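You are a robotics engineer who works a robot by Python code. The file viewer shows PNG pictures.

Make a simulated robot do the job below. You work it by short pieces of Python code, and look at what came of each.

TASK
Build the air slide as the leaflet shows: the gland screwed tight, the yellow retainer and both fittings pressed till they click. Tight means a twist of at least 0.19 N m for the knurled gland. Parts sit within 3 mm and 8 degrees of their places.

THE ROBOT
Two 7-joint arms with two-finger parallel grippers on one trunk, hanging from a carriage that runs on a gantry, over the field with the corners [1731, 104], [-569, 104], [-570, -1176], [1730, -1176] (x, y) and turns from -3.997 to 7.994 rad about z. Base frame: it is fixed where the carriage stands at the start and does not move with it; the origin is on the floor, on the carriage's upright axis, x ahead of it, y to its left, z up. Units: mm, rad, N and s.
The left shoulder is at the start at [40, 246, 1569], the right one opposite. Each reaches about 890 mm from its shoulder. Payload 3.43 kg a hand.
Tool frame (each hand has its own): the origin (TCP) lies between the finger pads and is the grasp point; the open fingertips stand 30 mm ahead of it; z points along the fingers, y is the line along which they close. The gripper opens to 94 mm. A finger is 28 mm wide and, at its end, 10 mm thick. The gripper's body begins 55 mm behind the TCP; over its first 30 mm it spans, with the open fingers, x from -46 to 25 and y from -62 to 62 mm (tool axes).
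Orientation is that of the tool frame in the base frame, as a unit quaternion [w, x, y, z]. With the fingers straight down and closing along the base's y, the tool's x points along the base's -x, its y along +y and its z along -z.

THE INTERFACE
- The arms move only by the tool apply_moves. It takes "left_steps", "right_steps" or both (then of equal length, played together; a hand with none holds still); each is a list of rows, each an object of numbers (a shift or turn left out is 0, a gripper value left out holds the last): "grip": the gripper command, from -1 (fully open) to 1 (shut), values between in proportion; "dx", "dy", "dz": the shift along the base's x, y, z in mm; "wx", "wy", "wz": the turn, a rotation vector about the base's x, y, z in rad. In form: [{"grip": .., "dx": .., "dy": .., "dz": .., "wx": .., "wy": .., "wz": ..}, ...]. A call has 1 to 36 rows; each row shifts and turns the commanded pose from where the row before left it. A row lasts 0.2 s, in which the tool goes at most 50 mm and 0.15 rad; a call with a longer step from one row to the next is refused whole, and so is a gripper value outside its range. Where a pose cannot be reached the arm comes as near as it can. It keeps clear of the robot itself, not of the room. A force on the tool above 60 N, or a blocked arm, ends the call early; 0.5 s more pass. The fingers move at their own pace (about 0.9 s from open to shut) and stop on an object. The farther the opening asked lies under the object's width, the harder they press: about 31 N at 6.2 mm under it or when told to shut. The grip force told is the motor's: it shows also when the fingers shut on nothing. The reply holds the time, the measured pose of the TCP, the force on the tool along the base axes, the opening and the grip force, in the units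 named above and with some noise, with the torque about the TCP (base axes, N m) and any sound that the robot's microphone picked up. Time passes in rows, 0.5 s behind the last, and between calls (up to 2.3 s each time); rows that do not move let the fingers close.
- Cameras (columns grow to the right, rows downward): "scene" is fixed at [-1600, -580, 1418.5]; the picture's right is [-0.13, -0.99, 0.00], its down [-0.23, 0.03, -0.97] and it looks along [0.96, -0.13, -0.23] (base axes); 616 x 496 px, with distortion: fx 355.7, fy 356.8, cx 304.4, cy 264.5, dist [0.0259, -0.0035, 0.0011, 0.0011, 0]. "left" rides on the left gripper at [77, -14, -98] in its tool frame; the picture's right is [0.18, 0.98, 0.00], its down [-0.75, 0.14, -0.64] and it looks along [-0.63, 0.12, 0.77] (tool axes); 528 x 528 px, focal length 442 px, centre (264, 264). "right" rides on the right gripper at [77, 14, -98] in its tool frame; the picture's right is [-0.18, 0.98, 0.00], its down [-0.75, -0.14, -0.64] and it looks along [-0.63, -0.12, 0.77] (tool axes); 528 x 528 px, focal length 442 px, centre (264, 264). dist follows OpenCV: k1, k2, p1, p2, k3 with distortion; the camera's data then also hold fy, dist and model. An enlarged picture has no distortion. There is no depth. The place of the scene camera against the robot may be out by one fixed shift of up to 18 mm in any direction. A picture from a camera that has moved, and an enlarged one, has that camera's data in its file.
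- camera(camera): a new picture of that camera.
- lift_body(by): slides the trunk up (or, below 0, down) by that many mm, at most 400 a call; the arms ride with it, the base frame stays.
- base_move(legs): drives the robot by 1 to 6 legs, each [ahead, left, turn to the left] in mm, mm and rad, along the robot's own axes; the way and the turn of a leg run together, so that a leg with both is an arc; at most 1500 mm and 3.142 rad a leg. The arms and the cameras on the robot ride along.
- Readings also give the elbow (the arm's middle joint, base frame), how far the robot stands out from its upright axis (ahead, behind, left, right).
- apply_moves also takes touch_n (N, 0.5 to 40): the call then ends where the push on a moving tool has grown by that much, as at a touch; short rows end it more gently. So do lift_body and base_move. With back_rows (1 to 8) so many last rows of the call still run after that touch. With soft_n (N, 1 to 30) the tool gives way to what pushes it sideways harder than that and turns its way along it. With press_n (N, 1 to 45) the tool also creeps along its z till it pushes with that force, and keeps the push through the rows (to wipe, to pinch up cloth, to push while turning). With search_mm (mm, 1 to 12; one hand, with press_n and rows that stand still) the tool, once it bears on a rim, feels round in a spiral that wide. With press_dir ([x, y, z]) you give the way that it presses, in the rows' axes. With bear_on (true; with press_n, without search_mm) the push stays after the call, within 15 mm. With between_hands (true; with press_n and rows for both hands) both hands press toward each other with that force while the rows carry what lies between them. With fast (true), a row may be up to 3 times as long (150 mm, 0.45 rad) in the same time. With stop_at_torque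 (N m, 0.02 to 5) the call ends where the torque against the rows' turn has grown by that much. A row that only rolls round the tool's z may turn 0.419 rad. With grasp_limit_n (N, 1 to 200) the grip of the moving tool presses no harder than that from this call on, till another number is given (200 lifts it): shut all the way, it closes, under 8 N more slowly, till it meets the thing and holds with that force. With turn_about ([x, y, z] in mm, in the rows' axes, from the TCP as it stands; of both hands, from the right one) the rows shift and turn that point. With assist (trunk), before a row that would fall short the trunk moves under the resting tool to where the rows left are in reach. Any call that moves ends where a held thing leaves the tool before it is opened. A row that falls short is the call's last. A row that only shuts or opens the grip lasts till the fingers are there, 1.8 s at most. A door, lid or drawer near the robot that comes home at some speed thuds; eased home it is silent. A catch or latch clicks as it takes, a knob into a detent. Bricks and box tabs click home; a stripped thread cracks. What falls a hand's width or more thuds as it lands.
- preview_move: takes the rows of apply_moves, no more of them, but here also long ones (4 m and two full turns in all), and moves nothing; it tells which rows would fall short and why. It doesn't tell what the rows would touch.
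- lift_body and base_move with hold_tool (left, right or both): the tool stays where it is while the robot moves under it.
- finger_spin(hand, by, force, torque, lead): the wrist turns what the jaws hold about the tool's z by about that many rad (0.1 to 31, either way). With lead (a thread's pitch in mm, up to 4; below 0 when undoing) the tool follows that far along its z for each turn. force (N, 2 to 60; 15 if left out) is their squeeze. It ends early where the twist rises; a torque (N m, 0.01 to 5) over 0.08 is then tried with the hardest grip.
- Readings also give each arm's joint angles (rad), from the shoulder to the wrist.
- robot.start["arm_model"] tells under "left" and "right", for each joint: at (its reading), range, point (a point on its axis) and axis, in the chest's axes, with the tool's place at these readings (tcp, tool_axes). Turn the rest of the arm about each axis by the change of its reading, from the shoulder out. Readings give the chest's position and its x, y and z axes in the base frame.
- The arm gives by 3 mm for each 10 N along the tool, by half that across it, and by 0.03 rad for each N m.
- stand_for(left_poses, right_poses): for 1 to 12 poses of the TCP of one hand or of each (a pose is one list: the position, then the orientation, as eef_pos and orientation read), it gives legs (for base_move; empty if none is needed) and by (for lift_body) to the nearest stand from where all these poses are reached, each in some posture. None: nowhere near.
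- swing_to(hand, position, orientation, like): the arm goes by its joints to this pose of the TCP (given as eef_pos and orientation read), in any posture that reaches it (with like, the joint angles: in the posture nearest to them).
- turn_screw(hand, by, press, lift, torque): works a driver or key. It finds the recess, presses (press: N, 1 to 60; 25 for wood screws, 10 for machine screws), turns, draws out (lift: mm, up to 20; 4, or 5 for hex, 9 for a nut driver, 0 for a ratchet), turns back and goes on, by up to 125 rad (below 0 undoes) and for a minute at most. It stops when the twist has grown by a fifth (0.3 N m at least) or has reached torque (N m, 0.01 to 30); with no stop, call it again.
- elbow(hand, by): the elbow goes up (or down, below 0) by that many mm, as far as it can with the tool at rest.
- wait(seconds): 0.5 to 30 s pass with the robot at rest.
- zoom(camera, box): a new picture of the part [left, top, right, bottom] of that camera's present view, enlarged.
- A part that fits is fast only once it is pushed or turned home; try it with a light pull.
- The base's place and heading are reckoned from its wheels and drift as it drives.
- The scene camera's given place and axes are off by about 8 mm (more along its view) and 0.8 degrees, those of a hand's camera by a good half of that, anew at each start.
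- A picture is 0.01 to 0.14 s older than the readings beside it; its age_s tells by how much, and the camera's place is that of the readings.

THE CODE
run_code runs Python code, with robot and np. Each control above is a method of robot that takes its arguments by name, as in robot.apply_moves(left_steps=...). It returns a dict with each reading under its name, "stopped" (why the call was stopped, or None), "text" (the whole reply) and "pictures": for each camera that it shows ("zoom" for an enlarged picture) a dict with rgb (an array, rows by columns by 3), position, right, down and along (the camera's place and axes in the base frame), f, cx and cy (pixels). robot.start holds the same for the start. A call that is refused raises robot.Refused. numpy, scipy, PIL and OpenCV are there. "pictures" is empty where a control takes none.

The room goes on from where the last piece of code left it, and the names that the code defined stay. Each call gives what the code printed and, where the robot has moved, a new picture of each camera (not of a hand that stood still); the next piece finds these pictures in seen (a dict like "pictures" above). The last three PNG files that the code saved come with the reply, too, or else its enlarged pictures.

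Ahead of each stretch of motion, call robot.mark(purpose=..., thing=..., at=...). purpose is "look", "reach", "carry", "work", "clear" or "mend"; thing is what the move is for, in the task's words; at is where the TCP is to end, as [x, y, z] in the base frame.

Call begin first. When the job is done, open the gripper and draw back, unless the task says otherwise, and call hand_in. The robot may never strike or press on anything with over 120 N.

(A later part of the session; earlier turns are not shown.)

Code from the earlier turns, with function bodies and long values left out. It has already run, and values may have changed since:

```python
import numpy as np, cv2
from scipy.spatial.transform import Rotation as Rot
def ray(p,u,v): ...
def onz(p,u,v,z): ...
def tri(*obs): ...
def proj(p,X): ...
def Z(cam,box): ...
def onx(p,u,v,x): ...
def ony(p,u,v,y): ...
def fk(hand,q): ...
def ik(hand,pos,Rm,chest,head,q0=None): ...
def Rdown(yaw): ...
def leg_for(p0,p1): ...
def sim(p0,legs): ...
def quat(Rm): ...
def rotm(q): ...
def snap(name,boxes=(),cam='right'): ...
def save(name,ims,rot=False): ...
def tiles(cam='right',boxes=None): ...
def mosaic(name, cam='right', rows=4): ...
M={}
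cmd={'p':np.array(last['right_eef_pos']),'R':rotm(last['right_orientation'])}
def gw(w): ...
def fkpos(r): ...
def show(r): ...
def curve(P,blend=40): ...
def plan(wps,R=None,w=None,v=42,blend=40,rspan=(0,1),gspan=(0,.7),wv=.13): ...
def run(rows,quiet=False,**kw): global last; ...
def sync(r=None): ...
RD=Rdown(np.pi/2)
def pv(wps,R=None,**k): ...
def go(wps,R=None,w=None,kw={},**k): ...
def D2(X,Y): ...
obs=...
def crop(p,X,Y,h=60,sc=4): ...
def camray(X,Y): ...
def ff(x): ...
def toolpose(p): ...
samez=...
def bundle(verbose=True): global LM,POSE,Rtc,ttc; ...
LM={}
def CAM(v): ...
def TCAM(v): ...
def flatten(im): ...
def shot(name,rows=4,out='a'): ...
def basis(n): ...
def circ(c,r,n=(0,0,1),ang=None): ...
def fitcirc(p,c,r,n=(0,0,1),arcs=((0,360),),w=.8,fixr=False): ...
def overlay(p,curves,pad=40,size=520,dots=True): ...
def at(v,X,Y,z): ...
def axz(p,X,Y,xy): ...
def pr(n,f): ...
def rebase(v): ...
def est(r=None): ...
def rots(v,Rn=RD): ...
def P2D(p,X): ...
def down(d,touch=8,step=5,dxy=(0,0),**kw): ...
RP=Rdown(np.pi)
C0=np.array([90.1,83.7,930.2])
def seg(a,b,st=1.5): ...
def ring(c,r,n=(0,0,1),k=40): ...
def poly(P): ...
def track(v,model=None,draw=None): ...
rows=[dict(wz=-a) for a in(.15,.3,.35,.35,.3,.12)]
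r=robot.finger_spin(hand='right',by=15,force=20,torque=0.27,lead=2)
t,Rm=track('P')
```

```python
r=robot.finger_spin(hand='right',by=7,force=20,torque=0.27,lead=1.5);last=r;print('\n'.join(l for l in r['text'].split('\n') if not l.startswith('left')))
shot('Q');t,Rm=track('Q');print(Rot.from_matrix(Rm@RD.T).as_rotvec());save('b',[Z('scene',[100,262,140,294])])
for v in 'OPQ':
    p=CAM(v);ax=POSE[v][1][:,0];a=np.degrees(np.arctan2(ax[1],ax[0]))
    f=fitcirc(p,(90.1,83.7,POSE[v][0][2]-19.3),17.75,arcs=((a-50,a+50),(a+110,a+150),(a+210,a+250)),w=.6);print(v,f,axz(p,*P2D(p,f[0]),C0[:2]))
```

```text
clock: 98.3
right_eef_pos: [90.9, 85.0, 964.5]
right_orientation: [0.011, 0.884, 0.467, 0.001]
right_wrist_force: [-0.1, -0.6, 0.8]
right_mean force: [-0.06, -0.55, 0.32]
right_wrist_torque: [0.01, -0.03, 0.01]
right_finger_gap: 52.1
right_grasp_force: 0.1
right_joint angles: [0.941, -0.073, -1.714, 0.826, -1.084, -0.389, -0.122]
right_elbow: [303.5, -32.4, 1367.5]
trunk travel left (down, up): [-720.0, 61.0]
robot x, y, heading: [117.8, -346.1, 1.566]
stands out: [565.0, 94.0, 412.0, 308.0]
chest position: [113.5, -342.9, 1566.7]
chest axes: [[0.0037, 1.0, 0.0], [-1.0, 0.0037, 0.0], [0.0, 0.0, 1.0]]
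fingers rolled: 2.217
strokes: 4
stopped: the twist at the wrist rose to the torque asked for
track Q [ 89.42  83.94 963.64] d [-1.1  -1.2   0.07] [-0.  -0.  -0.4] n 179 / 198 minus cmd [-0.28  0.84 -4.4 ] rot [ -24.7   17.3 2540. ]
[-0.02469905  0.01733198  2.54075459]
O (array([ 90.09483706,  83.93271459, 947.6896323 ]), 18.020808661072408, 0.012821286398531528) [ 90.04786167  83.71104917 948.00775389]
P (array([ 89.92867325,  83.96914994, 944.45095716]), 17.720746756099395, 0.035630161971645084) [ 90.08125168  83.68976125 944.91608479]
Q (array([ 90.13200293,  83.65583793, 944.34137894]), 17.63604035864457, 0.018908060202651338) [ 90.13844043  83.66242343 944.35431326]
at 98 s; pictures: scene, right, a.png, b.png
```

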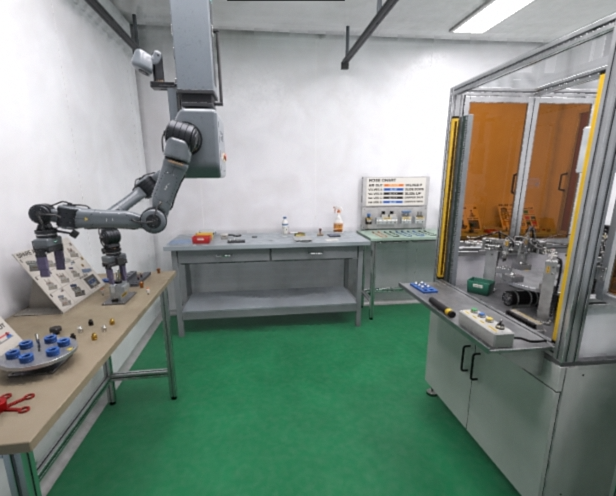

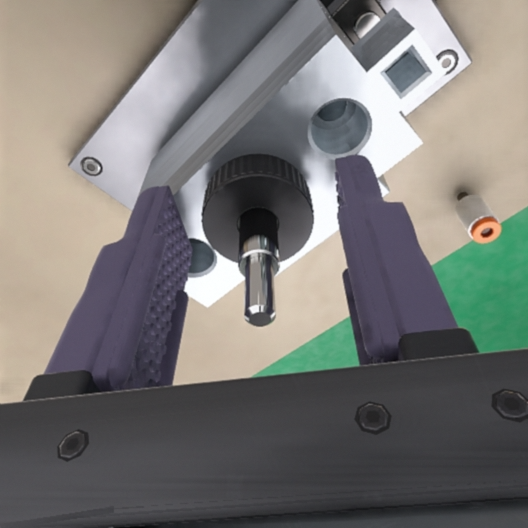

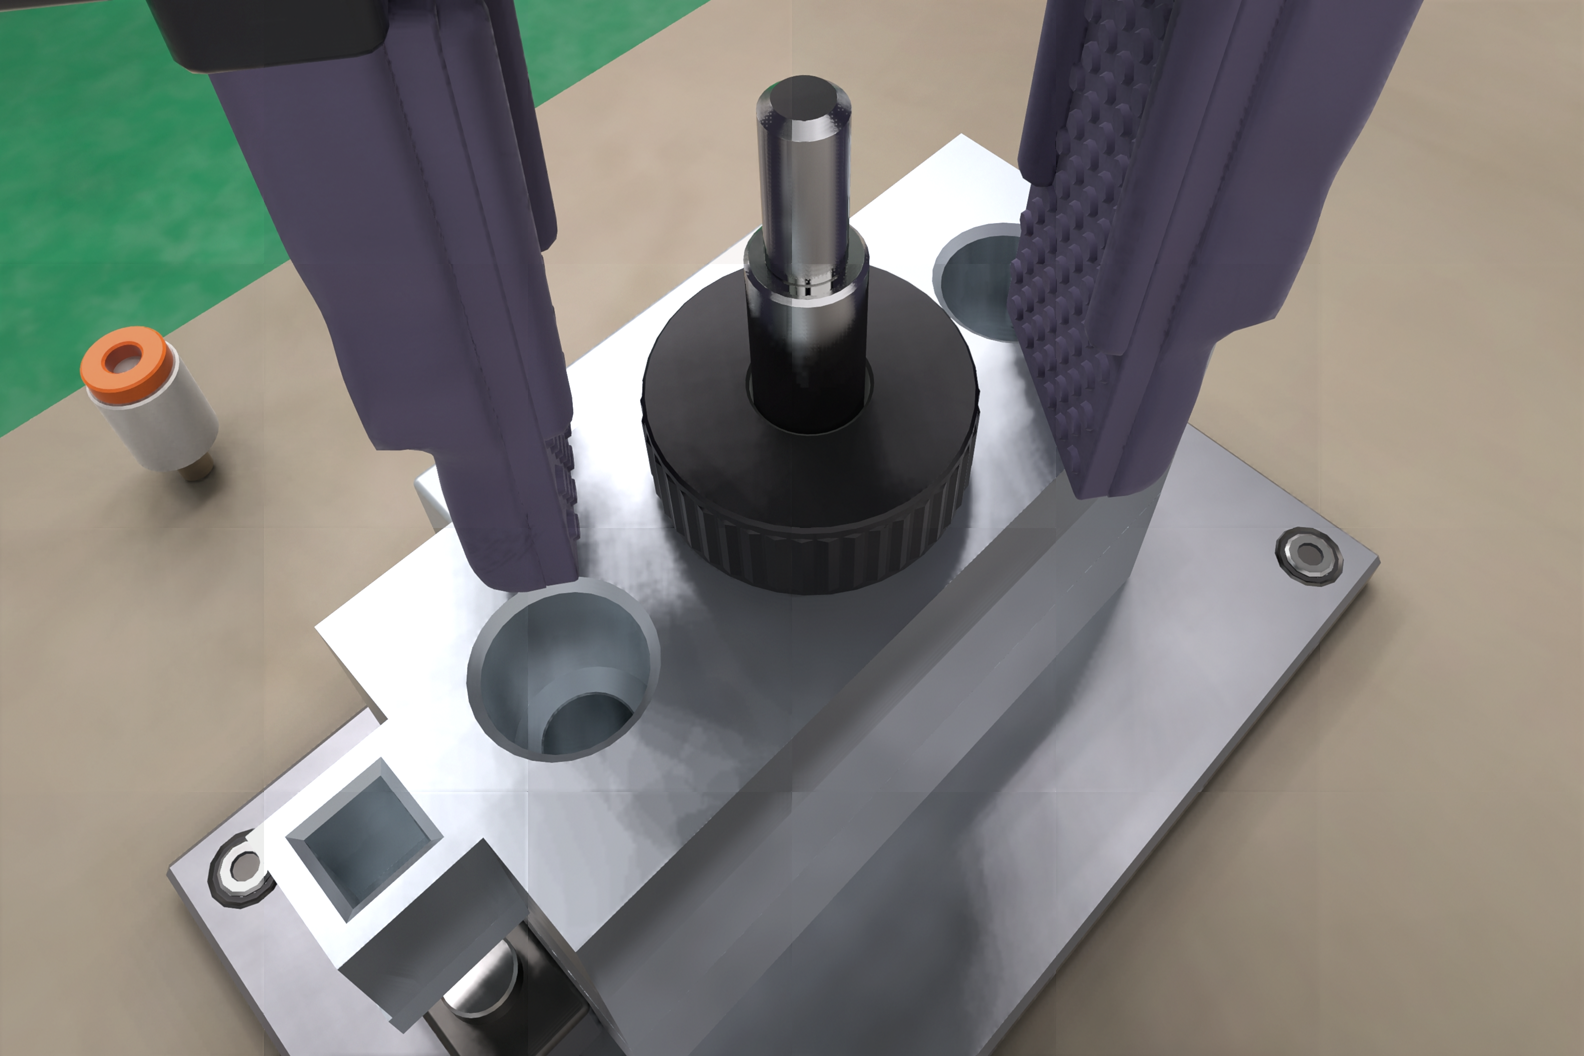

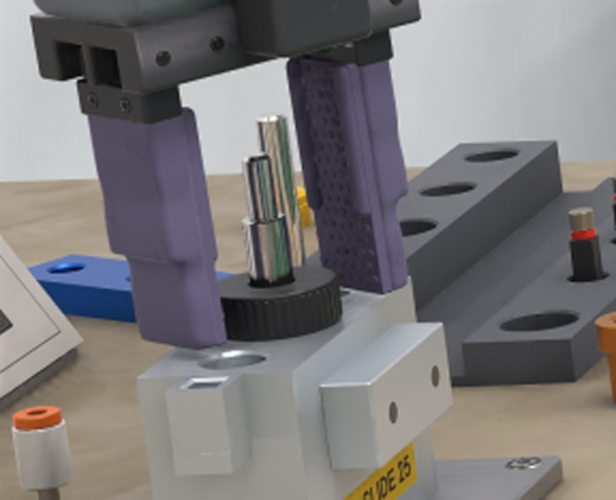

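```python
obs['Q']=dict(bodyFL=(961.5,134),bodyFR=(315,627),bodyBR=(577,950),pkBR=(339,968),fit1=(123,357),ps=(246,865))
obs['P']=dict(bodyBL=(552,162),bodyFL=(332,396),bodyBR=(1303,497),bodyFR=(1169,856),pkBR=(1418,671),pkFR=(1380,812),portL=(508,718),portR=(786,890),fit2=(1451,301))
obs['O']=dict(bodyFL=(345,722),bodyBL=(360,375),bodyFR=(1302,564),pkBL=(213,492),pkFL=(198,622),pkBR=(1324,333),pkFR=(1381,438),portL=(698,890),portR=(1027,829))
obs['N']=dict(bodyBR=(1131,906),bodyFR=(670,995),bodyBL=(891,145),pkBL=(776,82),pkFL=(671,93))
for v in 'NPQ': obs[v]['boreR']=P2D(CAM(v),fitcirc(CAM(v),C0+[36,0,0],9.96,w=.35)[0])
samez.append(['fit1','fit2'])
bundle()
for v in 'KBCE':
    n='bush2' if v=='E' else 'bush1'
    pr(v+' chamfer',fitcirc(CAM(v),LM[n],6.7,w=.5));pr(v+' outer',fitcirc(CAM(v),LM[n],11,w=.8))
save('a',[overlay(CAM(v),[circ(LM[n],11),circ(LM[n]-[0,0,10],11.5),circ([*LM[n][:2],851],8.5)]) for v,n in(('J','bush1'),('K','bush1'),('E','bush2'))])
```

```text
cam [ 2.72410e+00  3.18170e+00  1.22150e+00  4.20000e-03  3.00000e-04
 -6.00000e-03  1.36421e+01  9.10200e-01] sd [0.268  0.1735 0.3117 0.0009 0.0012 0.0009 0.0607 0.0985] rms 34.3 max 610.9
B [ 274.    54.1 1128.1] [ 6.035e-01  7.430e-01 -2.547e-01  1.000e-04 -0.000e+00  4.000e-04] eef [273.9, 53.6, 1128.8]
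C [ 299.7   43.2 1116.6] [ 2.240e-02  9.844e-01 -2.484e-01  4.000e-04  1.000e-04  1.000e-04] eef [300.9, 41.9, 1117.5]
D [ 462.9  -23.9 1023.2] [-4.491e-01  1.635e-01  4.056e-01  7.000e-04  3.000e-04  9.000e-04] eef [464.9, -23.8, 1023.7]
A [ 181.6  115.5 1148.9] [ 8.097e-01  3.778e-01  7.168e-01  6.000e-04 -0.000e+00 -5.000e-04] eef [182.1, 115.6, 1148.1]
E [468.8 -20.3 942.8] [-2.630e-02 -1.475e-01 -3.410e-01 -2.000e-04 -1.000e-04  0.000e+00] eef [469.2, -19.5, 943.5]
F [  89.4   82.3 1044.4] [-8.221e-01  2.148e-01  4.322e-01  2.000e-04 -9.000e-04 -6.000e-04] eef [91.1, 82.1, 1044.4]
G [ 89.2  83.6 977.7] [-2.680e-01 -4.223e-01 -2.348e-01 -1.000e-04 -4.000e-04 -3.000e-04] eef [89.6, 84.5, 977.9]
H [251.7 183.5 930. ] [-3.736e-01 -1.561e-01 -3.664e-01 -1.300e-03 -1.000e-04 -6.000e-04] eef [252.6, 183.0, 931.1]
L2 [  92.    85.4 1039.3] [-1.042e-01  3.138e-01 -5.140e-02  2.000e-04  0.000e+00  3.000e-04] eef [93.4, 86.6, 1040.3]
J [231.3 117.5 909.6] [ 6.380e-01 -1.782e-01  2.608e-01 -3.000e-04  2.000e-04 -0.000e+00] eef [230.7, 117.9, 909.5]
K [224.   97.6 889.5] [ 1.4630e-01 -1.3313e+00 -2.6770e-01 -3.0000e-04 -1.0000e-04  1.0000e-04] eef [223.2, 100.1, 889.7]
Q [ 89.7  84.2 964.7] [-7.9930e-01 -9.5900e-01  1.0964e+00  4.1600e-02 -5.0000e-04  8.0000e-04] eef [90.9, 85.0, 964.5]
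P [ 90.6  84.  963.3] [ 0.3024 -0.2834  0.0316 -0.0005  0.0005 -0.0021] eef [90.8, 84.5, 963.2]
O [ 89.6  83.5 966.5] [-2.594e-01 -3.009e-01 -4.077e-01  1.000e-04  3.000e-04 -2.000e-04] eef [89.4, 84.4, 967.8]
N [ 90.5  84.5 968. ] [ 6.416e-01  7.025e-01 -1.862e-01  2.000e-04  4.000e-04  5.000e-04] eef [90.4, 83.1, 968.5]
{'bfl': (285.2, 143.3, 874.8), 'bfr': (534.5, 143.3, 874.7), 'big': (310.2, 80.9, 865.6), 'bl': (285.4, 178.9, 874.8), 'bodyBL': (37.3, 106.6, 928.1), 'bodyBR': (142.1, 106.3, 928.4), 'bodyFL': (37.2, 62.4, 928.1), 'bodyFR': (142.0, 62.2, 928.3), 'boreC': (89.6, 84.3, 928.4), 'boreL': (53.4, 84.3, 928.3), 'boreR': (125.9, 84.2, 928.5), 'br': (534.7, 178.6, 874.7), 'bush1': (260.5, 34.8, 881.0), 'bush2': (552.8, 22.9, 881.0), 'fit1': (137.7, -24.2, 883.9), 'fit2': (158.0, 186.4, 883.9), 'gl': (251.2, 183.7, 869.5), 'h1': (464.9, 81.0, 865.7), 'h2': (514.7, 81.2, 865.5), 'h5': (514.7, 160.4, 874.7), 'lc': (344.2, 246.1, 855.7), 'phead': (468.6, -20.1, 860.0), 'pkBL': (21.2, 92.4, 928.3), 'pkBR': (158.3, 92.2, 928.4), 'pkFL': (21.2, 76.2, 928.3), 'pkFR': (158.2, 76.1, 928.5), 'plBL': (5.2, 133.6, 855.9), 'plBR': (174.7, 133.0, 856.1), 'portL': (70.5, 46.5, 904.1), 'portR': (108.9, 46.5, 904.0), 'ps': (166.7, 124.0, 859.0), 'psF': (165.9, 42.3, 857.9), 'ptop': (468.6, -20.1, 951.3), 'rod1': (310.1, 161.1, 944.0), 'rod2': (359.7, 161.2, 943.8), 's1': (364.8, 81.4, 890.4), 's2': (414.7, 81.4, 890.4), 'scL': (273.1, 121.4, 856.3), 'scR': (547.1, 121.5, 856.3), 'y1': (411.7, 297.7, 862.0), 'y2': (437.5, 284.3, 862.0), 'yh1': (385.5, 215.8, 862.0)}
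K chamfer [260.54  34.8  880.96] 6.69 0.002
K outer [260.54  34.82 880.96] 10.49 0.006
B chamfer [260.28  34.64 880.96] 6.73 0.013
B outer [260.28  34.65 880.96] 10.56 0.019
C chamfer [260.31  34.72 880.96] 6.72 0.004
C outer [260.32  34.71 880.96] 10.56 0.002
E chamfer [552.97  23.15 880.96] 6.69 0.016
E outer [552.67  22.79 880.96] 10.86 0.017
at 98 s; pictures: a.png
```

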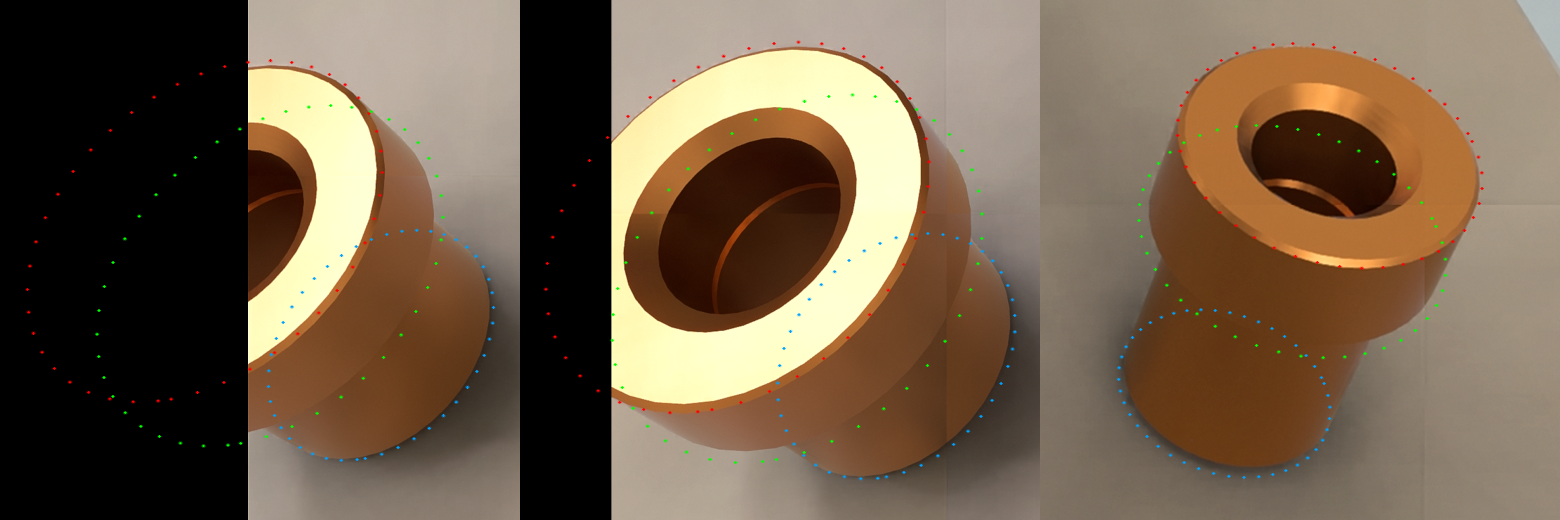

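```python
obs['Q']['psF']=obs['Q'].pop('ps')
bundle()
for v in 'KBCE':
    n='bush2' if v=='E' else 'bush1'
    pr(v+' chamfer',fitcirc(CAM(v),LM[n],6.7,w=.5))
save('a',[overlay(CAM(v),[circ(LM[n],10.6),circ(LM[n]-[0,0,10],11),circ([*LM[n][:2],851],8.5)]) for v,n in(('J','bush1'),('K','bush1'),('E','bush2'))])
```

```text
cam [ 3.25510e+00  2.94180e+00  1.55680e+00  3.00000e-03 -3.80000e-03
 -6.90000e-03  1.36737e+01  8.89800e-01] sd [0.2471 0.1491 0.2896 0.0007 0.001  0.0009 0.0593 0.0935] rms 0.66 max 4.4
B [ 273.8   53.5 1128.4] [ 3.955e-01  1.587e-01 -9.700e-03 -0.000e+00 -3.000e-04  3.000e-04] eef [273.9, 53.6, 1128.8]
C [ 299.5   42.6 1116.8] [-1.084e-01  4.152e-01 -3.860e-02  3.000e-04  0.000e+00  1.000e-04] eef [300.9, 41.9, 1117.5]
D [ 462.8  -24.  1023. ] [-5.127e-01  7.590e-02  1.760e-01  3.000e-04  1.000e-04  9.000e-04] eef [464.9, -23.8, 1023.7]
A [ 181.5  115.1 1148.9] [ 6.585e-01 -7.400e-02  6.960e-01  1.000e-04 -6.000e-04 -2.000e-04] eef [182.1, 115.6, 1148.1]
E [468.8 -20.4 942.7] [-1.580e-02 -1.992e-01 -5.097e-01 -3.000e-04 -2.000e-04  0.000e+00] eef [469.2, -19.5, 943.5]
F [  89.9   82.1 1044.2] [-3.154e-01  2.100e-02  2.116e-01  6.000e-04 -5.000e-04 -1.000e-04] eef [91.1, 82.1, 1044.4]
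G [ 89.6  83.7 977.9] [ 1.539e-01 -2.936e-01 -3.470e-02  1.000e-04  1.000e-04  2.000e-04] eef [89.6, 84.5, 977.9]
H [251.4 184.  930. ] [-7.214e-01  3.175e-01 -3.877e-01 -8.000e-04 -4.000e-04 -2.000e-04] eef [252.6, 183.0, 931.1]
L2 [  92.    85.2 1039.3] [-5.280e-02  1.509e-01 -9.210e-02  1.000e-04 -0.000e+00  3.000e-04] eef [93.4, 86.6, 1040.3]
J [231.2 118.2 909.6] [ 5.268e-01  4.486e-01  2.160e-01 -1.000e-04  0.000e+00 -3.000e-04] eef [230.7, 117.9, 909.5]
K [223.8  98.4 889.3] [-9.480e-02 -6.041e-01 -4.380e-01 -3.000e-04 -1.000e-04 -3.000e-04] eef [223.2, 100.1, 889.7]
Q [ 89.6  84.3 963.6] [-9.682e-01 -8.133e-01  5.940e-02  3.000e-04 -2.000e-04 -7.000e-04] eef [90.9, 85.0, 964.5]
P [ 90.6  84.1 963.5] [ 3.084e-01 -1.455e-01  2.977e-01 -3.000e-04  3.000e-04 -1.100e-03] eef [90.8, 84.5, 963.2]
O [ 89.9  83.7 966.8] [ 0.1159 -0.1154 -0.1136  0.      0.0003  0.    ] eef [89.4, 84.4, 967.8]
N [ 90.1  84.3 968.2] [ 3.126e-01  4.574e-01  1.500e-03  2.000e-04 -1.000e-04  5.000e-04] eef [90.4, 83.1, 968.5]
{'bfl': (284.9, 143.8, 874.8), 'bfr': (534.3, 143.9, 874.8), 'big': (309.9, 81.4, 865.4), 'bl': (285.0, 179.4, 875.0), 'bodyBL': (37.9, 106.0, 929.4), 'bodyBR': (142.0, 105.8, 929.6), 'bodyFL': (37.9, 62.0, 929.5), 'bodyFR': (141.9, 61.9, 929.6), 'boreC': (89.9, 83.9, 929.7), 'boreL': (53.9, 83.9, 929.6), 'boreR': (126.0, 83.9, 929.7), 'br': (534.5, 179.3, 874.9), 'bush1': (260.1, 35.3, 880.0), 'bush2': (553.3, 23.7, 880.0), 'fit1': (137.1, -31.0, 884.3), 'fit2': (157.7, 186.7, 884.3), 'gl': (250.7, 183.8, 870.5), 'h1': (464.6, 81.6, 865.6), 'h2': (514.6, 81.8, 865.3), 'h5': (514.5, 161.0, 874.9), 'lc': (343.7, 246.6, 856.4), 'phead': (468.5, -19.8, 860.0), 'pkBL': (21.9, 91.9, 929.6), 'pkBR': (158.0, 91.9, 929.7), 'pkFL': (21.9, 75.8, 929.7), 'pkFR': (158.1, 75.9, 929.6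), 'plBL': (5.6, 133.5, 857.2), 'plBR': (174.4, 133.1, 857.3), 'portL': (70.9, 46.5, 905.4), 'portR': (109.0, 46.5, 905.3), 'ps': (166.0, 125.0, 858.5), 'psF': (165.9, 42.9, 858.3), 'ptop': (468.5, -19.8, 950.6), 'rod1': (309.9, 161.7, 943.8), 'rod2': (359.6, 161.8, 943.7), 's1': (364.5, 81.9, 890.4), 's2': (414.6, 81.8, 890.3), 'scL': (272.9, 122.0, 856.4), 'scR': (546.9, 122.1, 856.3), 'y1': (411.3, 298.4, 862.8), 'y2': (437.1, 285.0, 862.8), 'yh1': (384.8, 216.3, 862.8)}
K chamfer [260.14  35.32 880.03] 6.74 0.0
B chamfer [259.93  35.11 880.03] 6.76 0.016
C chamfer [259.92  35.19 880.03] 6.75 0.004
E chamfer [553.46  23.94 880.03] 6.73 0.017
at 98 s; pictures: a.png
```

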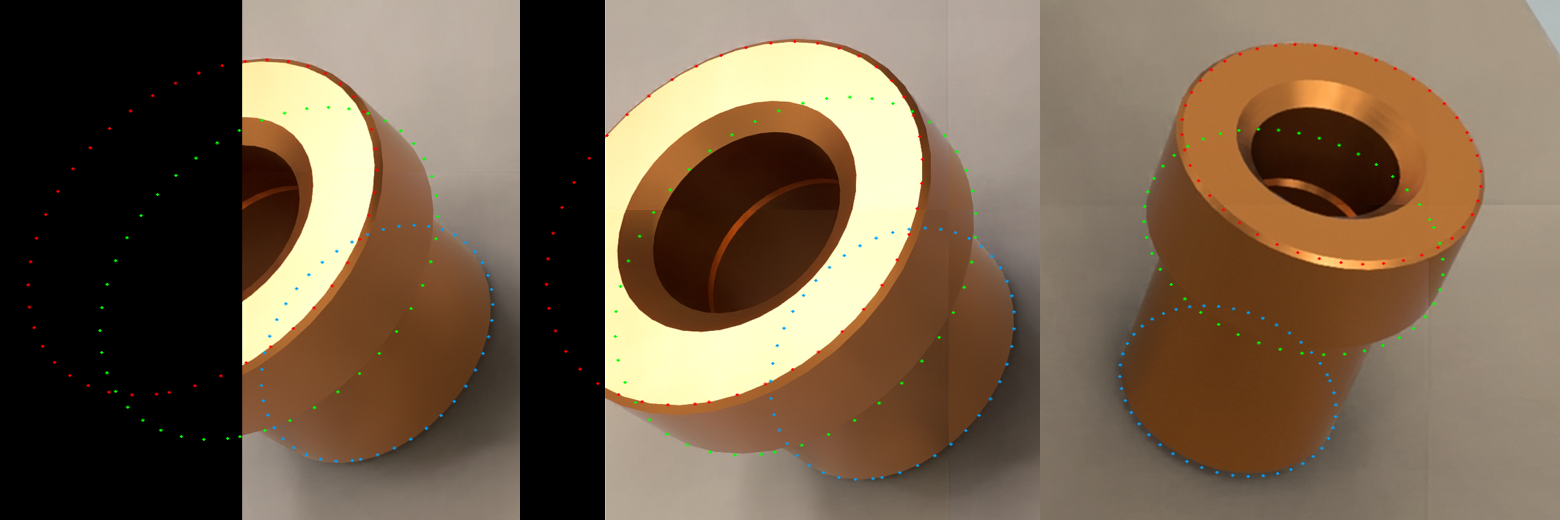

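```python
C0=np.array([89.95,83.9,929.6])
OUT=poly([C0+[x,y,0] for x,y in[(-52,-22),(52,-22),(52,-8),(68,-8),(68,8),(52,8),(52,22),(-52,22),(-52,8),(-68,8),(-68,-8),(-52,-8)]])
BORES=np.vstack([ring(C0+[36,0,0],9.96),ring(C0-[36,0,0],9.96)]);MODEL=np.vstack([OUT,BORES])
def plan(wps,R=None,w=None,v=42,blend=40,rspan=(0,1),gspan=(0,.7),wv=.14):
    C=curve([cmd['p']]+list(wps),blend);L=np.r_[0,np.cumsum(np.linalg.norm(np.diff(C,axis=0),axis=1))]
    rv=np.zeros(3) if R is None else Rot.from_matrix(R@cmd['R'].T).as_rotvec()
    for n in range(2,200):
        k=np.arange(n)+.5;sp=np.minimum(1,np.minimum(k/2.2,((n-k)/3)**1.6));s=np.r_[0,np.cumsum(sp)]/sp.sum()
        X=np.array([np.interp(s*L[-1],L,C[:,i]) for i in range(3)]).T
        u=np.clip((s-rspan[0])/(rspan[1]-rspan[0]),0,1)
        if np.linalg.norm(np.diff(X,axis=0),axis=1).max()<=v and np.diff(u).max()*np.linalg.norm(rv)<=wv: break
    rows=[]
    for i in range(n):
        d=X[i+1]-X[i];q=rv*(u[i+1]-u[i])
        row=dict(dx=float(d[0]),dy=float(d[1]),dz=float(d[2]),wx=float(q[0]),wy=float(q[1]),wz=float(q[2]))
        if w is not None and s[i+1]>gspan[0]: row['grip']=gw(w)
        rows.append(row)
    return rows
t,Rm=toolpose(M['Q']);cmd['p']=(t+POSE['Q'][0])/2;cmd['R']=POSE['Q'][1].copy();OFF=np.zeros(3)
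robot.mark(purpose='reach',thing='first bush',at=[260,35.3,902])
r=go([(90,84,1035),(245,38,1000),(260,35.3,928)],RP,w=42,blend=[22,60],rspan=(.1,.85),gspan=(.3,1))
shot('R');rots('R',RP);t,Rm=toolpose(M['R']);print(t,t-cmd['p'])
p=CAM('R');f=pr('bush',fitcirc(p,LM['bush1'],6.74,w=1));save('b',[overlay(p,[circ(*f[:2]),circ(f[0],10.55)])])
```

```text
13 rows
t 101.2 stop None pos [260.5, 34.5, 928.0] cmd [260.   35.3 928. ] fk [260.1  34.1 926.9] rot err [-0.004 -0.002  0.002]
  F [0.1, 0.5, 0.4] T [-0.01, -0.01, 0.0] gap 41.9 gf 0.0 q [0.716, 0.461, -1.496, 1.295, -0.984, -0.609, 0.613] chest [113.5, -343.0, 1566.7]
   ["right joints allow a turn about the tool's z of: [5.061, -4.189]"]
R [-5.9 -4.7  0.1] [-4. -2.  2.] [-5.1 -2.9 -0.8] [0.002, 1.0, 0.001, 0.001]
[260.46452815  33.80904439 927.37786272] [ 0.46452815 -1.49095561 -0.62213728]
bush [261.42  35.03 880.03] 6.73 0.004
at 101 s; pictures: scene, right, a.png, b.png
```

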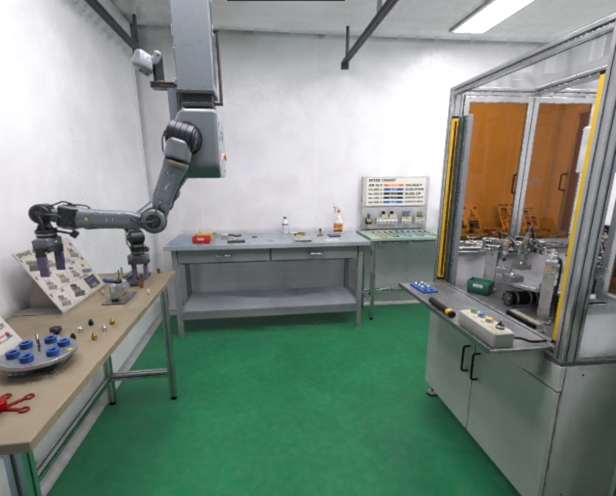

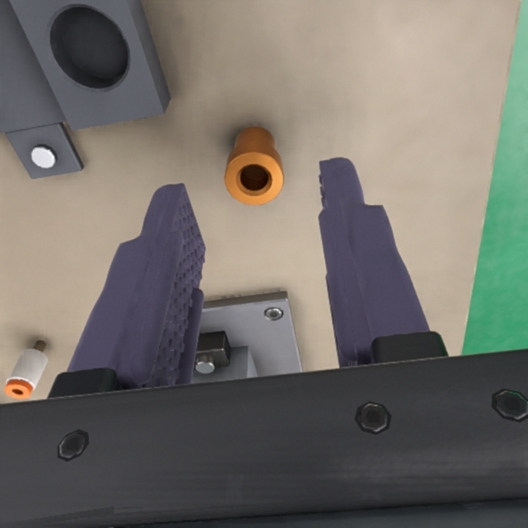

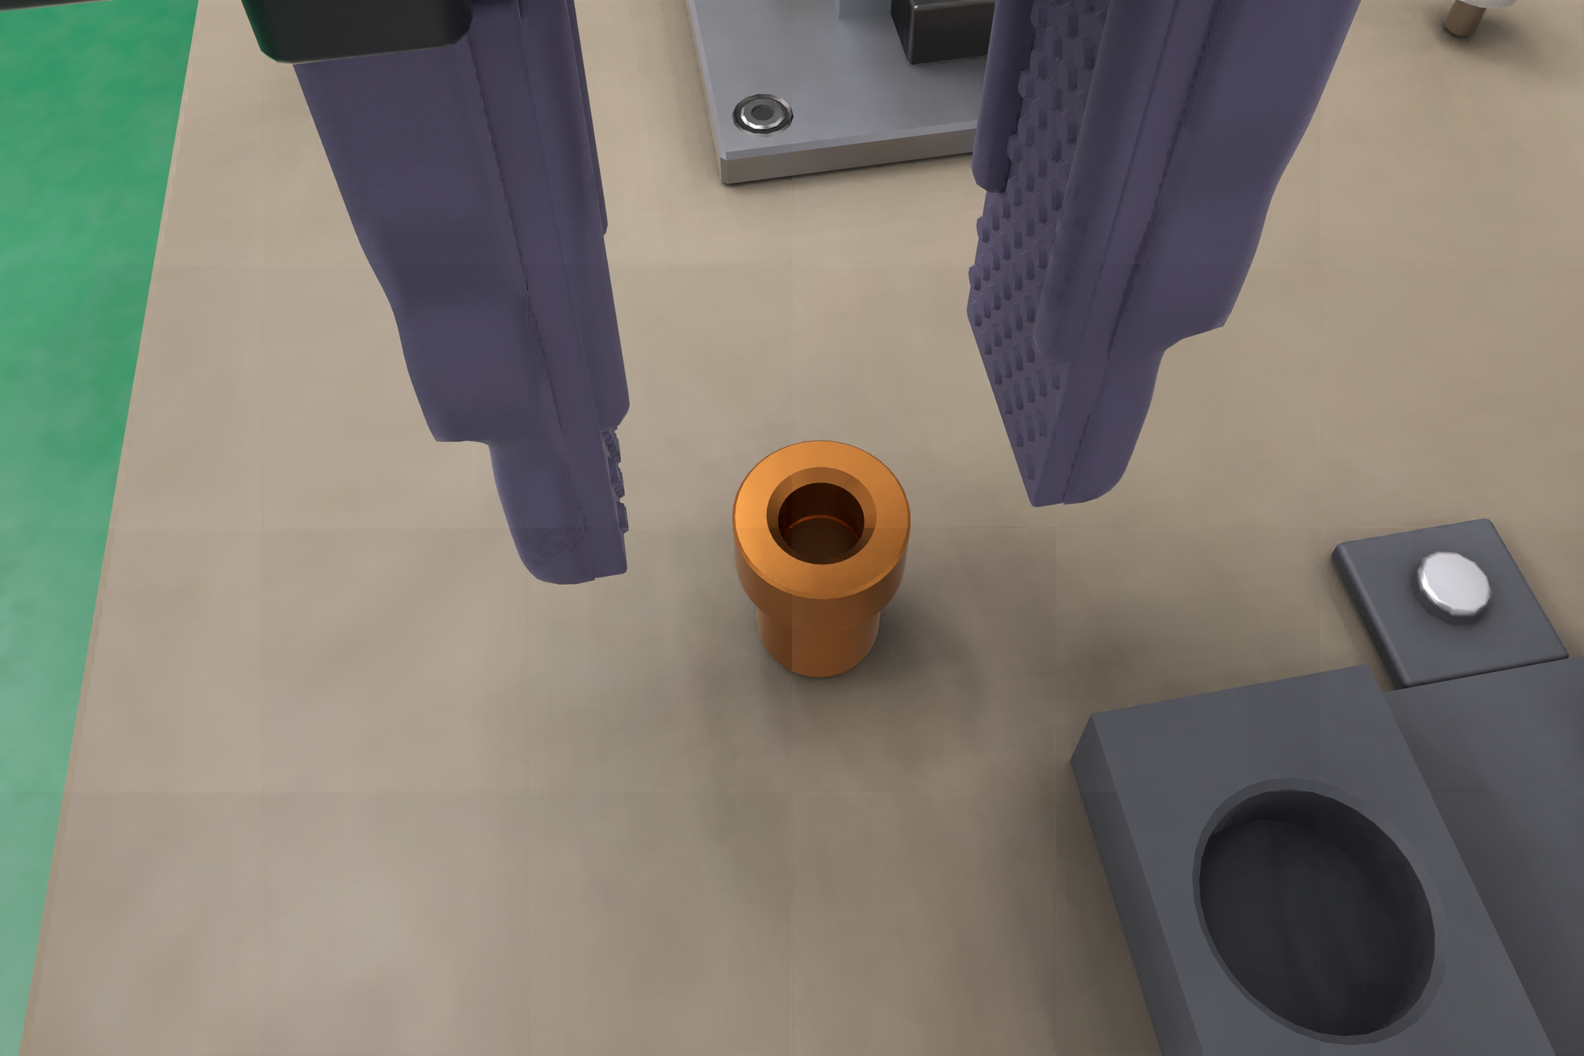

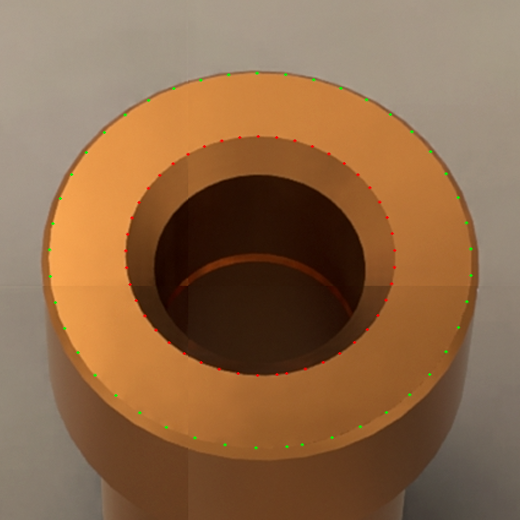

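```python
def grasp(v,target,width,tol=3,guard=8,vv=8):
    t,Rm=POSE[v] if v in POSE else toolpose(M[v]);d=np.array(target)-t;e=cmd['p']+d
    r=go([(e[0],e[1],cmd['p'][2]+.35*d[2]),e],v=vv,blend=6,kw=dict(touch_n=guard) if guard else {})
    assert not r['stopped']
    r=run([{'grip':1}]);assert abs(r['right_finger_gap']+1.5-width)<tol
    return r
grasp('R',(*f[0][:2],902),22)
OFF=np.array([0.2,-1.,-.5])
BL=C0-[36,0,0];BR=C0+[36,0,0]
robot.mark(purpose='carry',thing='first bush',at=[54,83.9,961.6])
s=cmd['p'].copy()
r=go([s+[0,0,40],(185,35,1000),(58,35,1000),BL+[0,0,62]-OFF],blend=[30,45,40],v=38)
shot('S');t,Rm=track('S');save('b',[Z('scene',[95,255,145,295])])
p=TCAM('S');f=pr('bush in tool',fitcirc(p,(0,0,22),6.74,w=1));save('c',[overlay(p,[circ(*f[:2]),circ(f[0]+[0,0,10],11),circ(f[0]+[0,0,29],8.5)])])
```

```text
7 rows
t 103.0 stop None pos [260.1, 35.5, 902.7] cmd [261.   36.5 902.6] fk [262.4  37.2 902.4] rot err [-0.004 -0.002  0.002]
  F [0.0, -0.1, 0.8] T [-0.02, 0.02, 0.01] gap 41.9 gf 0.0 q [0.714, 0.421, -1.545, 1.194, -0.906, -0.564, 0.56] chest [114.6, -342.3, 1566.6]
   ["right joints allow a turn about the tool's z of: [4.887, -4.189]"]
t 104.2 stop None pos [260.1, 35.5, 902.7] cmd [261.   36.5 902.6] fk [262.5  36.  901.7] rot err [-0.004 -0.002  0.002]
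  F [0.9, 0.8, 1.1] T [0.02, -0.01, -0.01] gap 20.6 gf 30.8 q [0.712, 0.421, -1.545, 1.194, -0.906, -0.565, 0.56] chest [114.6, -342.3, 1566.6]
   ['right_mean force: [0.08, -0.04, 0.22]', "right joints allow a turn about the tool's z of: [4.887, -4.189]"]
11 rows
t 106.9 stop None pos [53.2, 83.8, 991.7] cmd [ 53.8  84.9 992.1] fk [ 53.1  84.1 992. ] rot err [-0.     0.    -0.002]
  F [0.4, 1.0, 0.6] T [-0.01, 0.0, 0.02] gap 20.6 gf 31.1 q [0.862, -0.11, -1.442, 0.826, -1.171, -0.63, 0.75] chest [114.7, -342.3, 1566.6]
   ["right joints allow a turn about the tool's z of: [3.316, -4.538]"]
track S [ 52.65  83.98 991.67] d [-0.43  0.16  0.08] [0.  0.1 0.3] n 109 / 116 minus cmd [-1.1  -0.92 -0.43] rot [-0.  -0.7  0.3]
bush in tool [-0.28  0.16 22.  ] 6.74 0.014
at 107 s; pictures: scene, right, a.png, b.png, c.png
```

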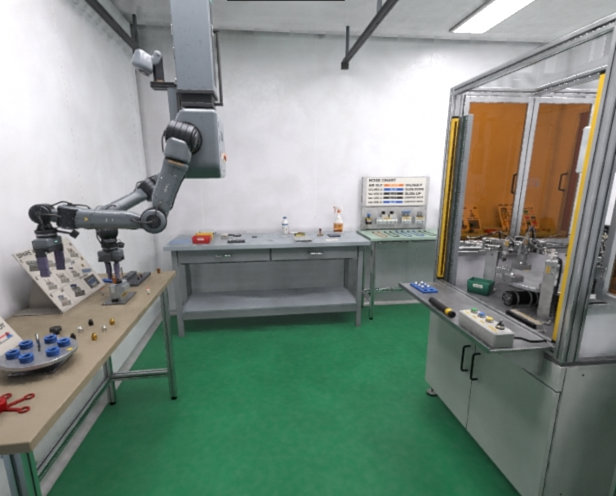

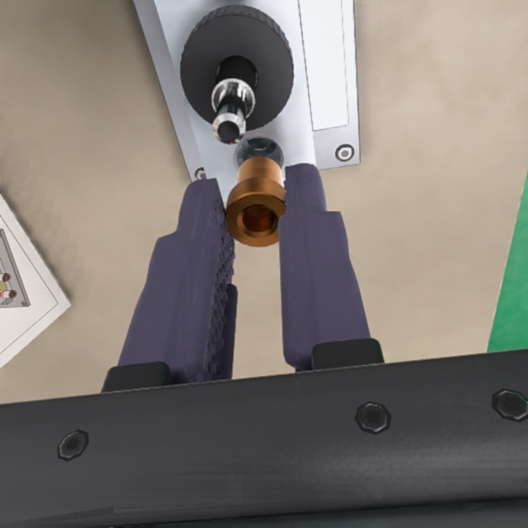

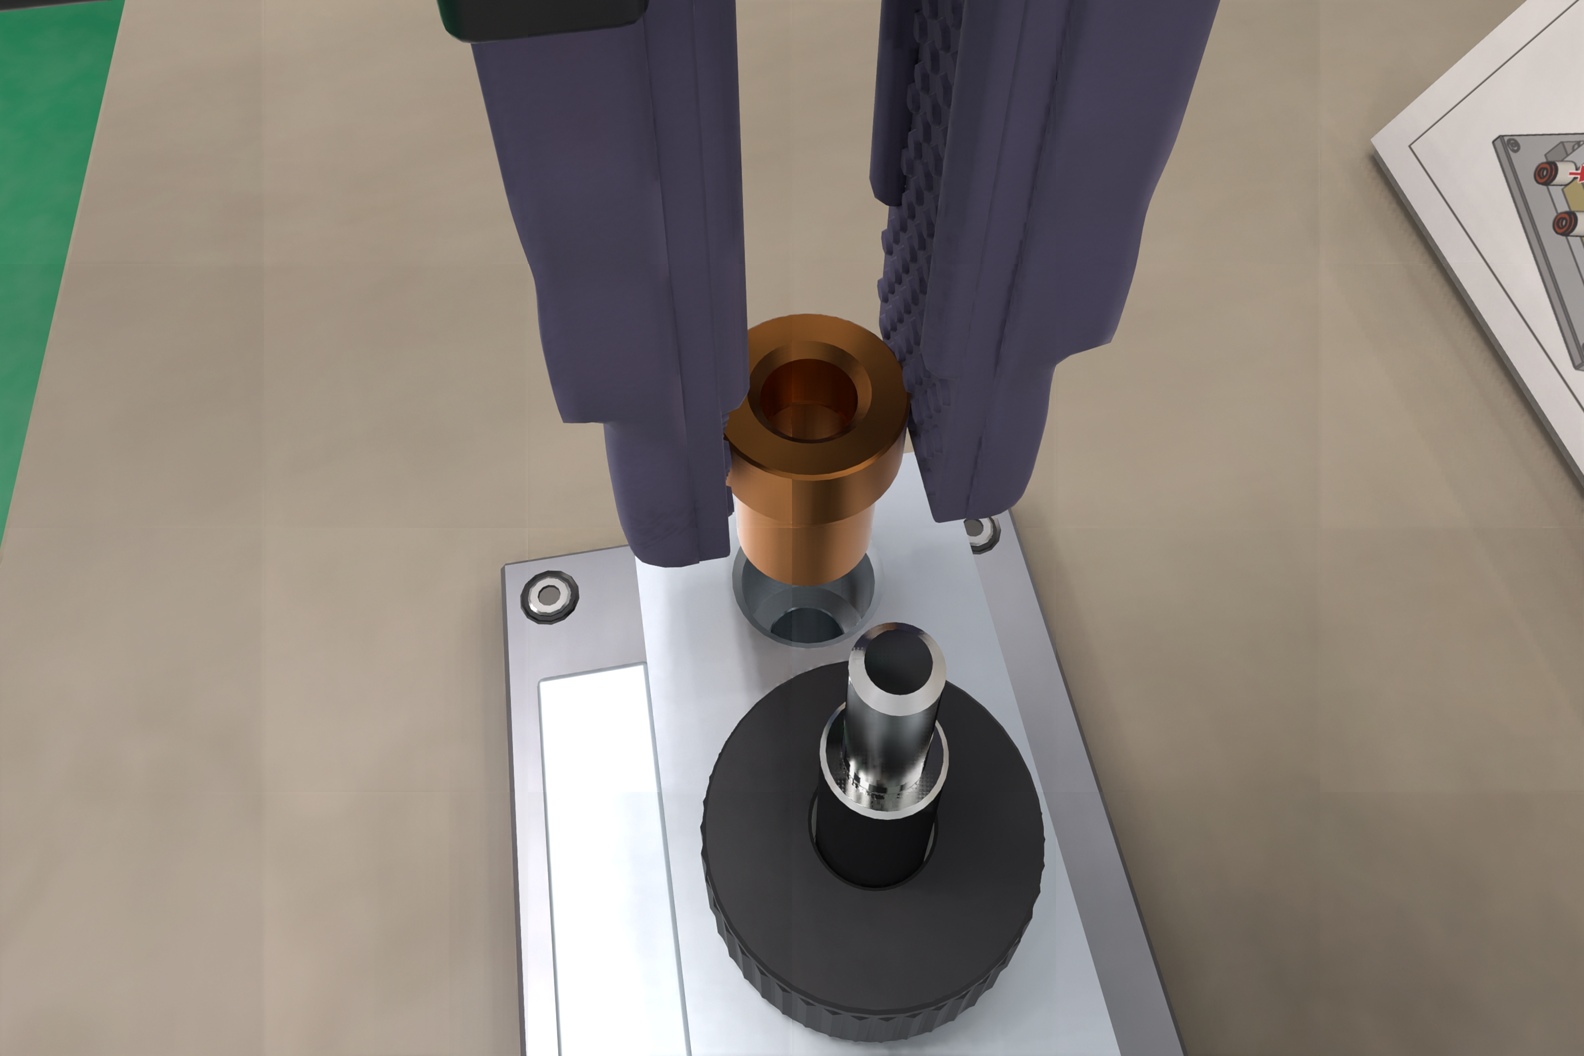

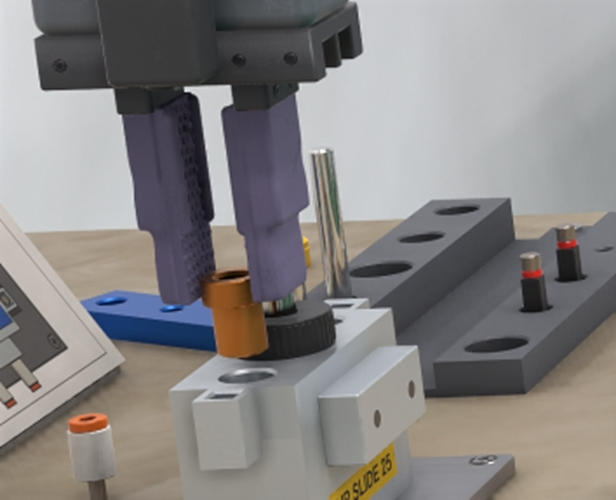

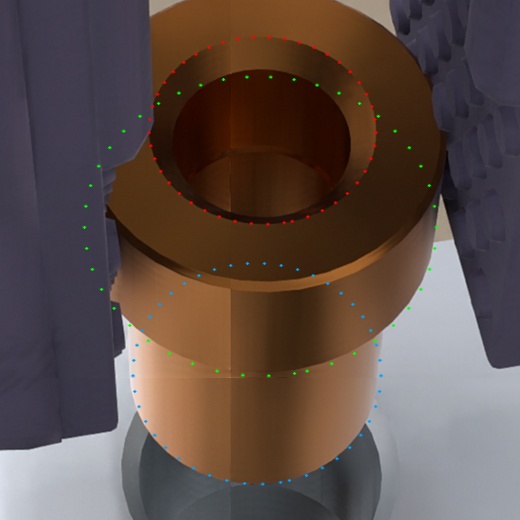

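```python
r=down(33,dxy=(1.35,0.05),touch=7,step=4)
shot('T');t,Rm=track('T');save('b',[Z('scene',[100,262,140,294])])
f=pr('bush top',fitcirc(CAM('T'),BL+[0,0,10],6.74,w=.7))
```

```text
t 109.3 stop stopped in row 9 (right hand): the force on the tool changed by as much as was asked; the commanded pose now lies on the row's line, as far along as the tool got pos [55.7, 85.4, 962.0] cmd [ 55.1  85.  959.1] fk [ 55.3  85.1 962.5] rot err [-0.     0.    -0.002]
  F [-0.8, 0.5, 1.6] T [-0.02, 0.0, 0.0] gap 20.4 gf 30.5 q [0.836, -0.152, -1.473, 0.695, -1.072, -0.592, 0.649] chest [114.6, -342.3, 1566.5]
   ["right joints allow a turn about the tool's z of: [3.142, -4.363]", "stopped in row 9 (right hand): the force on the tool changed by as much as was asked; the commanded pose now lies on the row's line, as far along as the tool got"]
  est [ 55.42  85.2  962.31]
track T [ 54.65  84.38 961.89] d [-0.68  0.01 -0.36] [-0.   0.4  0.1] n 87 / 101 minus cmd [-0.45 -0.57  2.79] rot [-0.9 -0.9  1.2]
bush top [ 54.13  84.28 939.6 ] 6.76 0.002
at 109 s; pictures: scene, right, a.png, b.png
```

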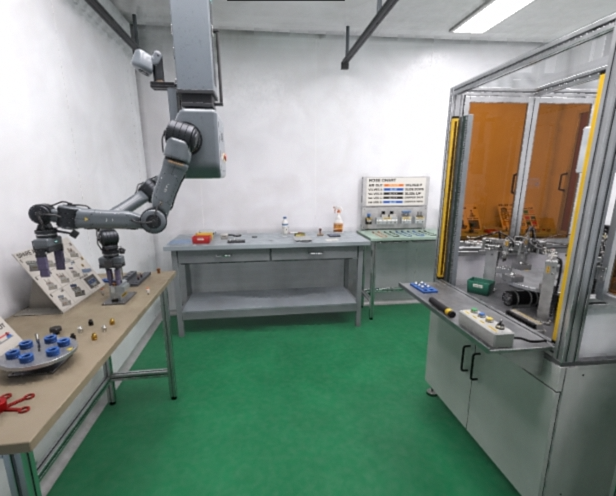

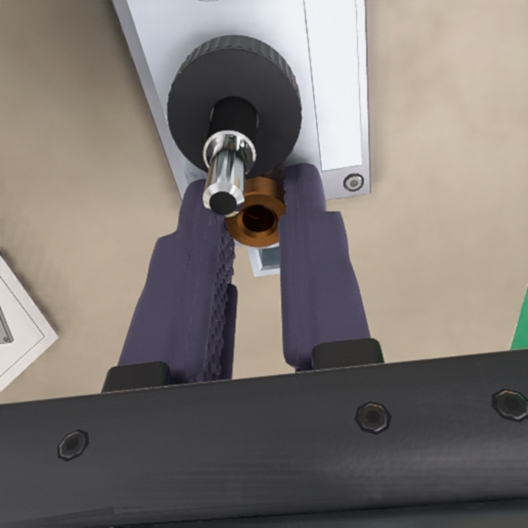

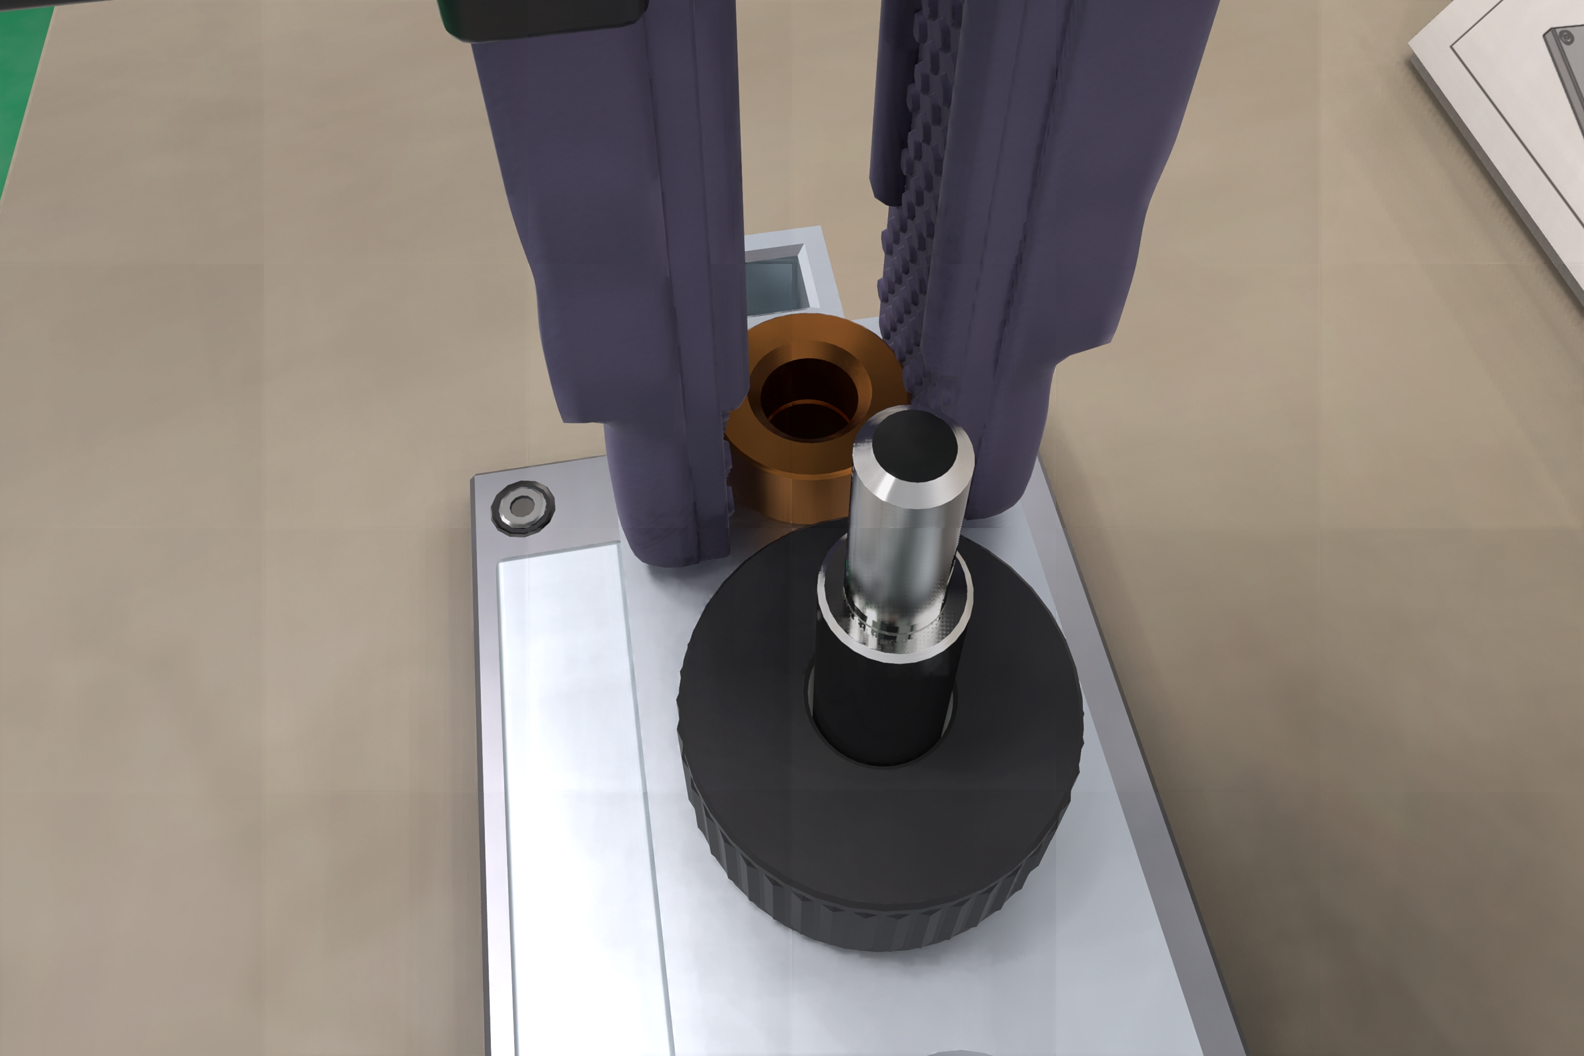

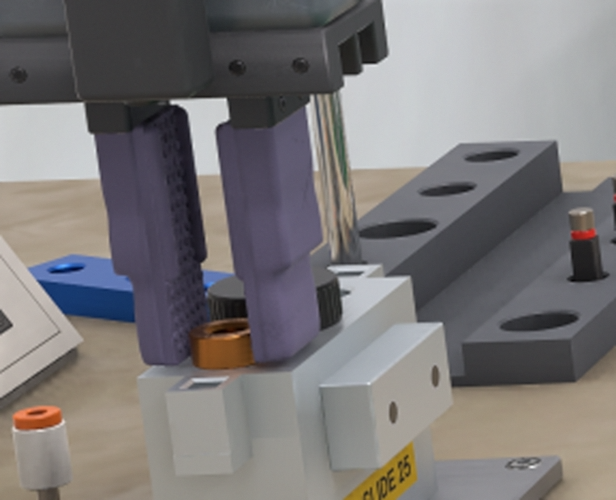

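```python
OFF=np.array([-.3,-.6,-.4])
cmd['p'][2]=POSE['T'][0][2]-OFF[2]-.3
robot.mark(purpose='clear',thing='first bush',at=[54,84,1015])
run([{'grip':gw(42)}],quiet=True)
robot.mark(purpose='reach',thing='second bush',at=[553.4,23.9,902])
s=cmd['p'].copy()
r=go([s+[0,0,66],(150,82,1028),(535,27,990),np.array([553.4,23.9,928])-OFF],RP,blend=[28,40,70],v=46)
shot('U');rots('U',RP);t,Rm=toolpose(M['U']);print(t,t-cmd['p'])
p=CAM('U');f=pr('bush',fitcirc(p,LM['bush2'],6.74,w=1.2));save('b',[overlay(p,[circ(*f[:2]),circ(f[0],10.55)])])
```

```text
16 rows
t 113.9 stop None pos [553.8, 24.5, 927.6] cmd [553.7  24.5 928.4] fk [553.9  24.4 927.8] rot err [-0.    -0.    -0.002]
  F [0.5, -0.6, 0.0] T [0.01, 0.01, -0.03] gap 41.3 gf 0.1 q [0.637, 0.963, -1.417, 1.251, -0.794, -0.262, 0.134] chest [114.7, -342.3, 1566.1]
   ["right joints allow a turn about the tool's z of: [6.283, -3.665]"]
U [-1.4 -1.4  0.8] [ 0.  0. -2.] [ 0.   0.5 -0.7] [0.0, 1.0, -0.001, 0.0]
[554.05183165  24.04073791 927.87120495] [ 0.35183165 -0.45926209 -0.52879505]
bush [553.1   23.31 880.03] 7.34 0.22
at 114 s; pictures: scene, right, a.png, b.png
```

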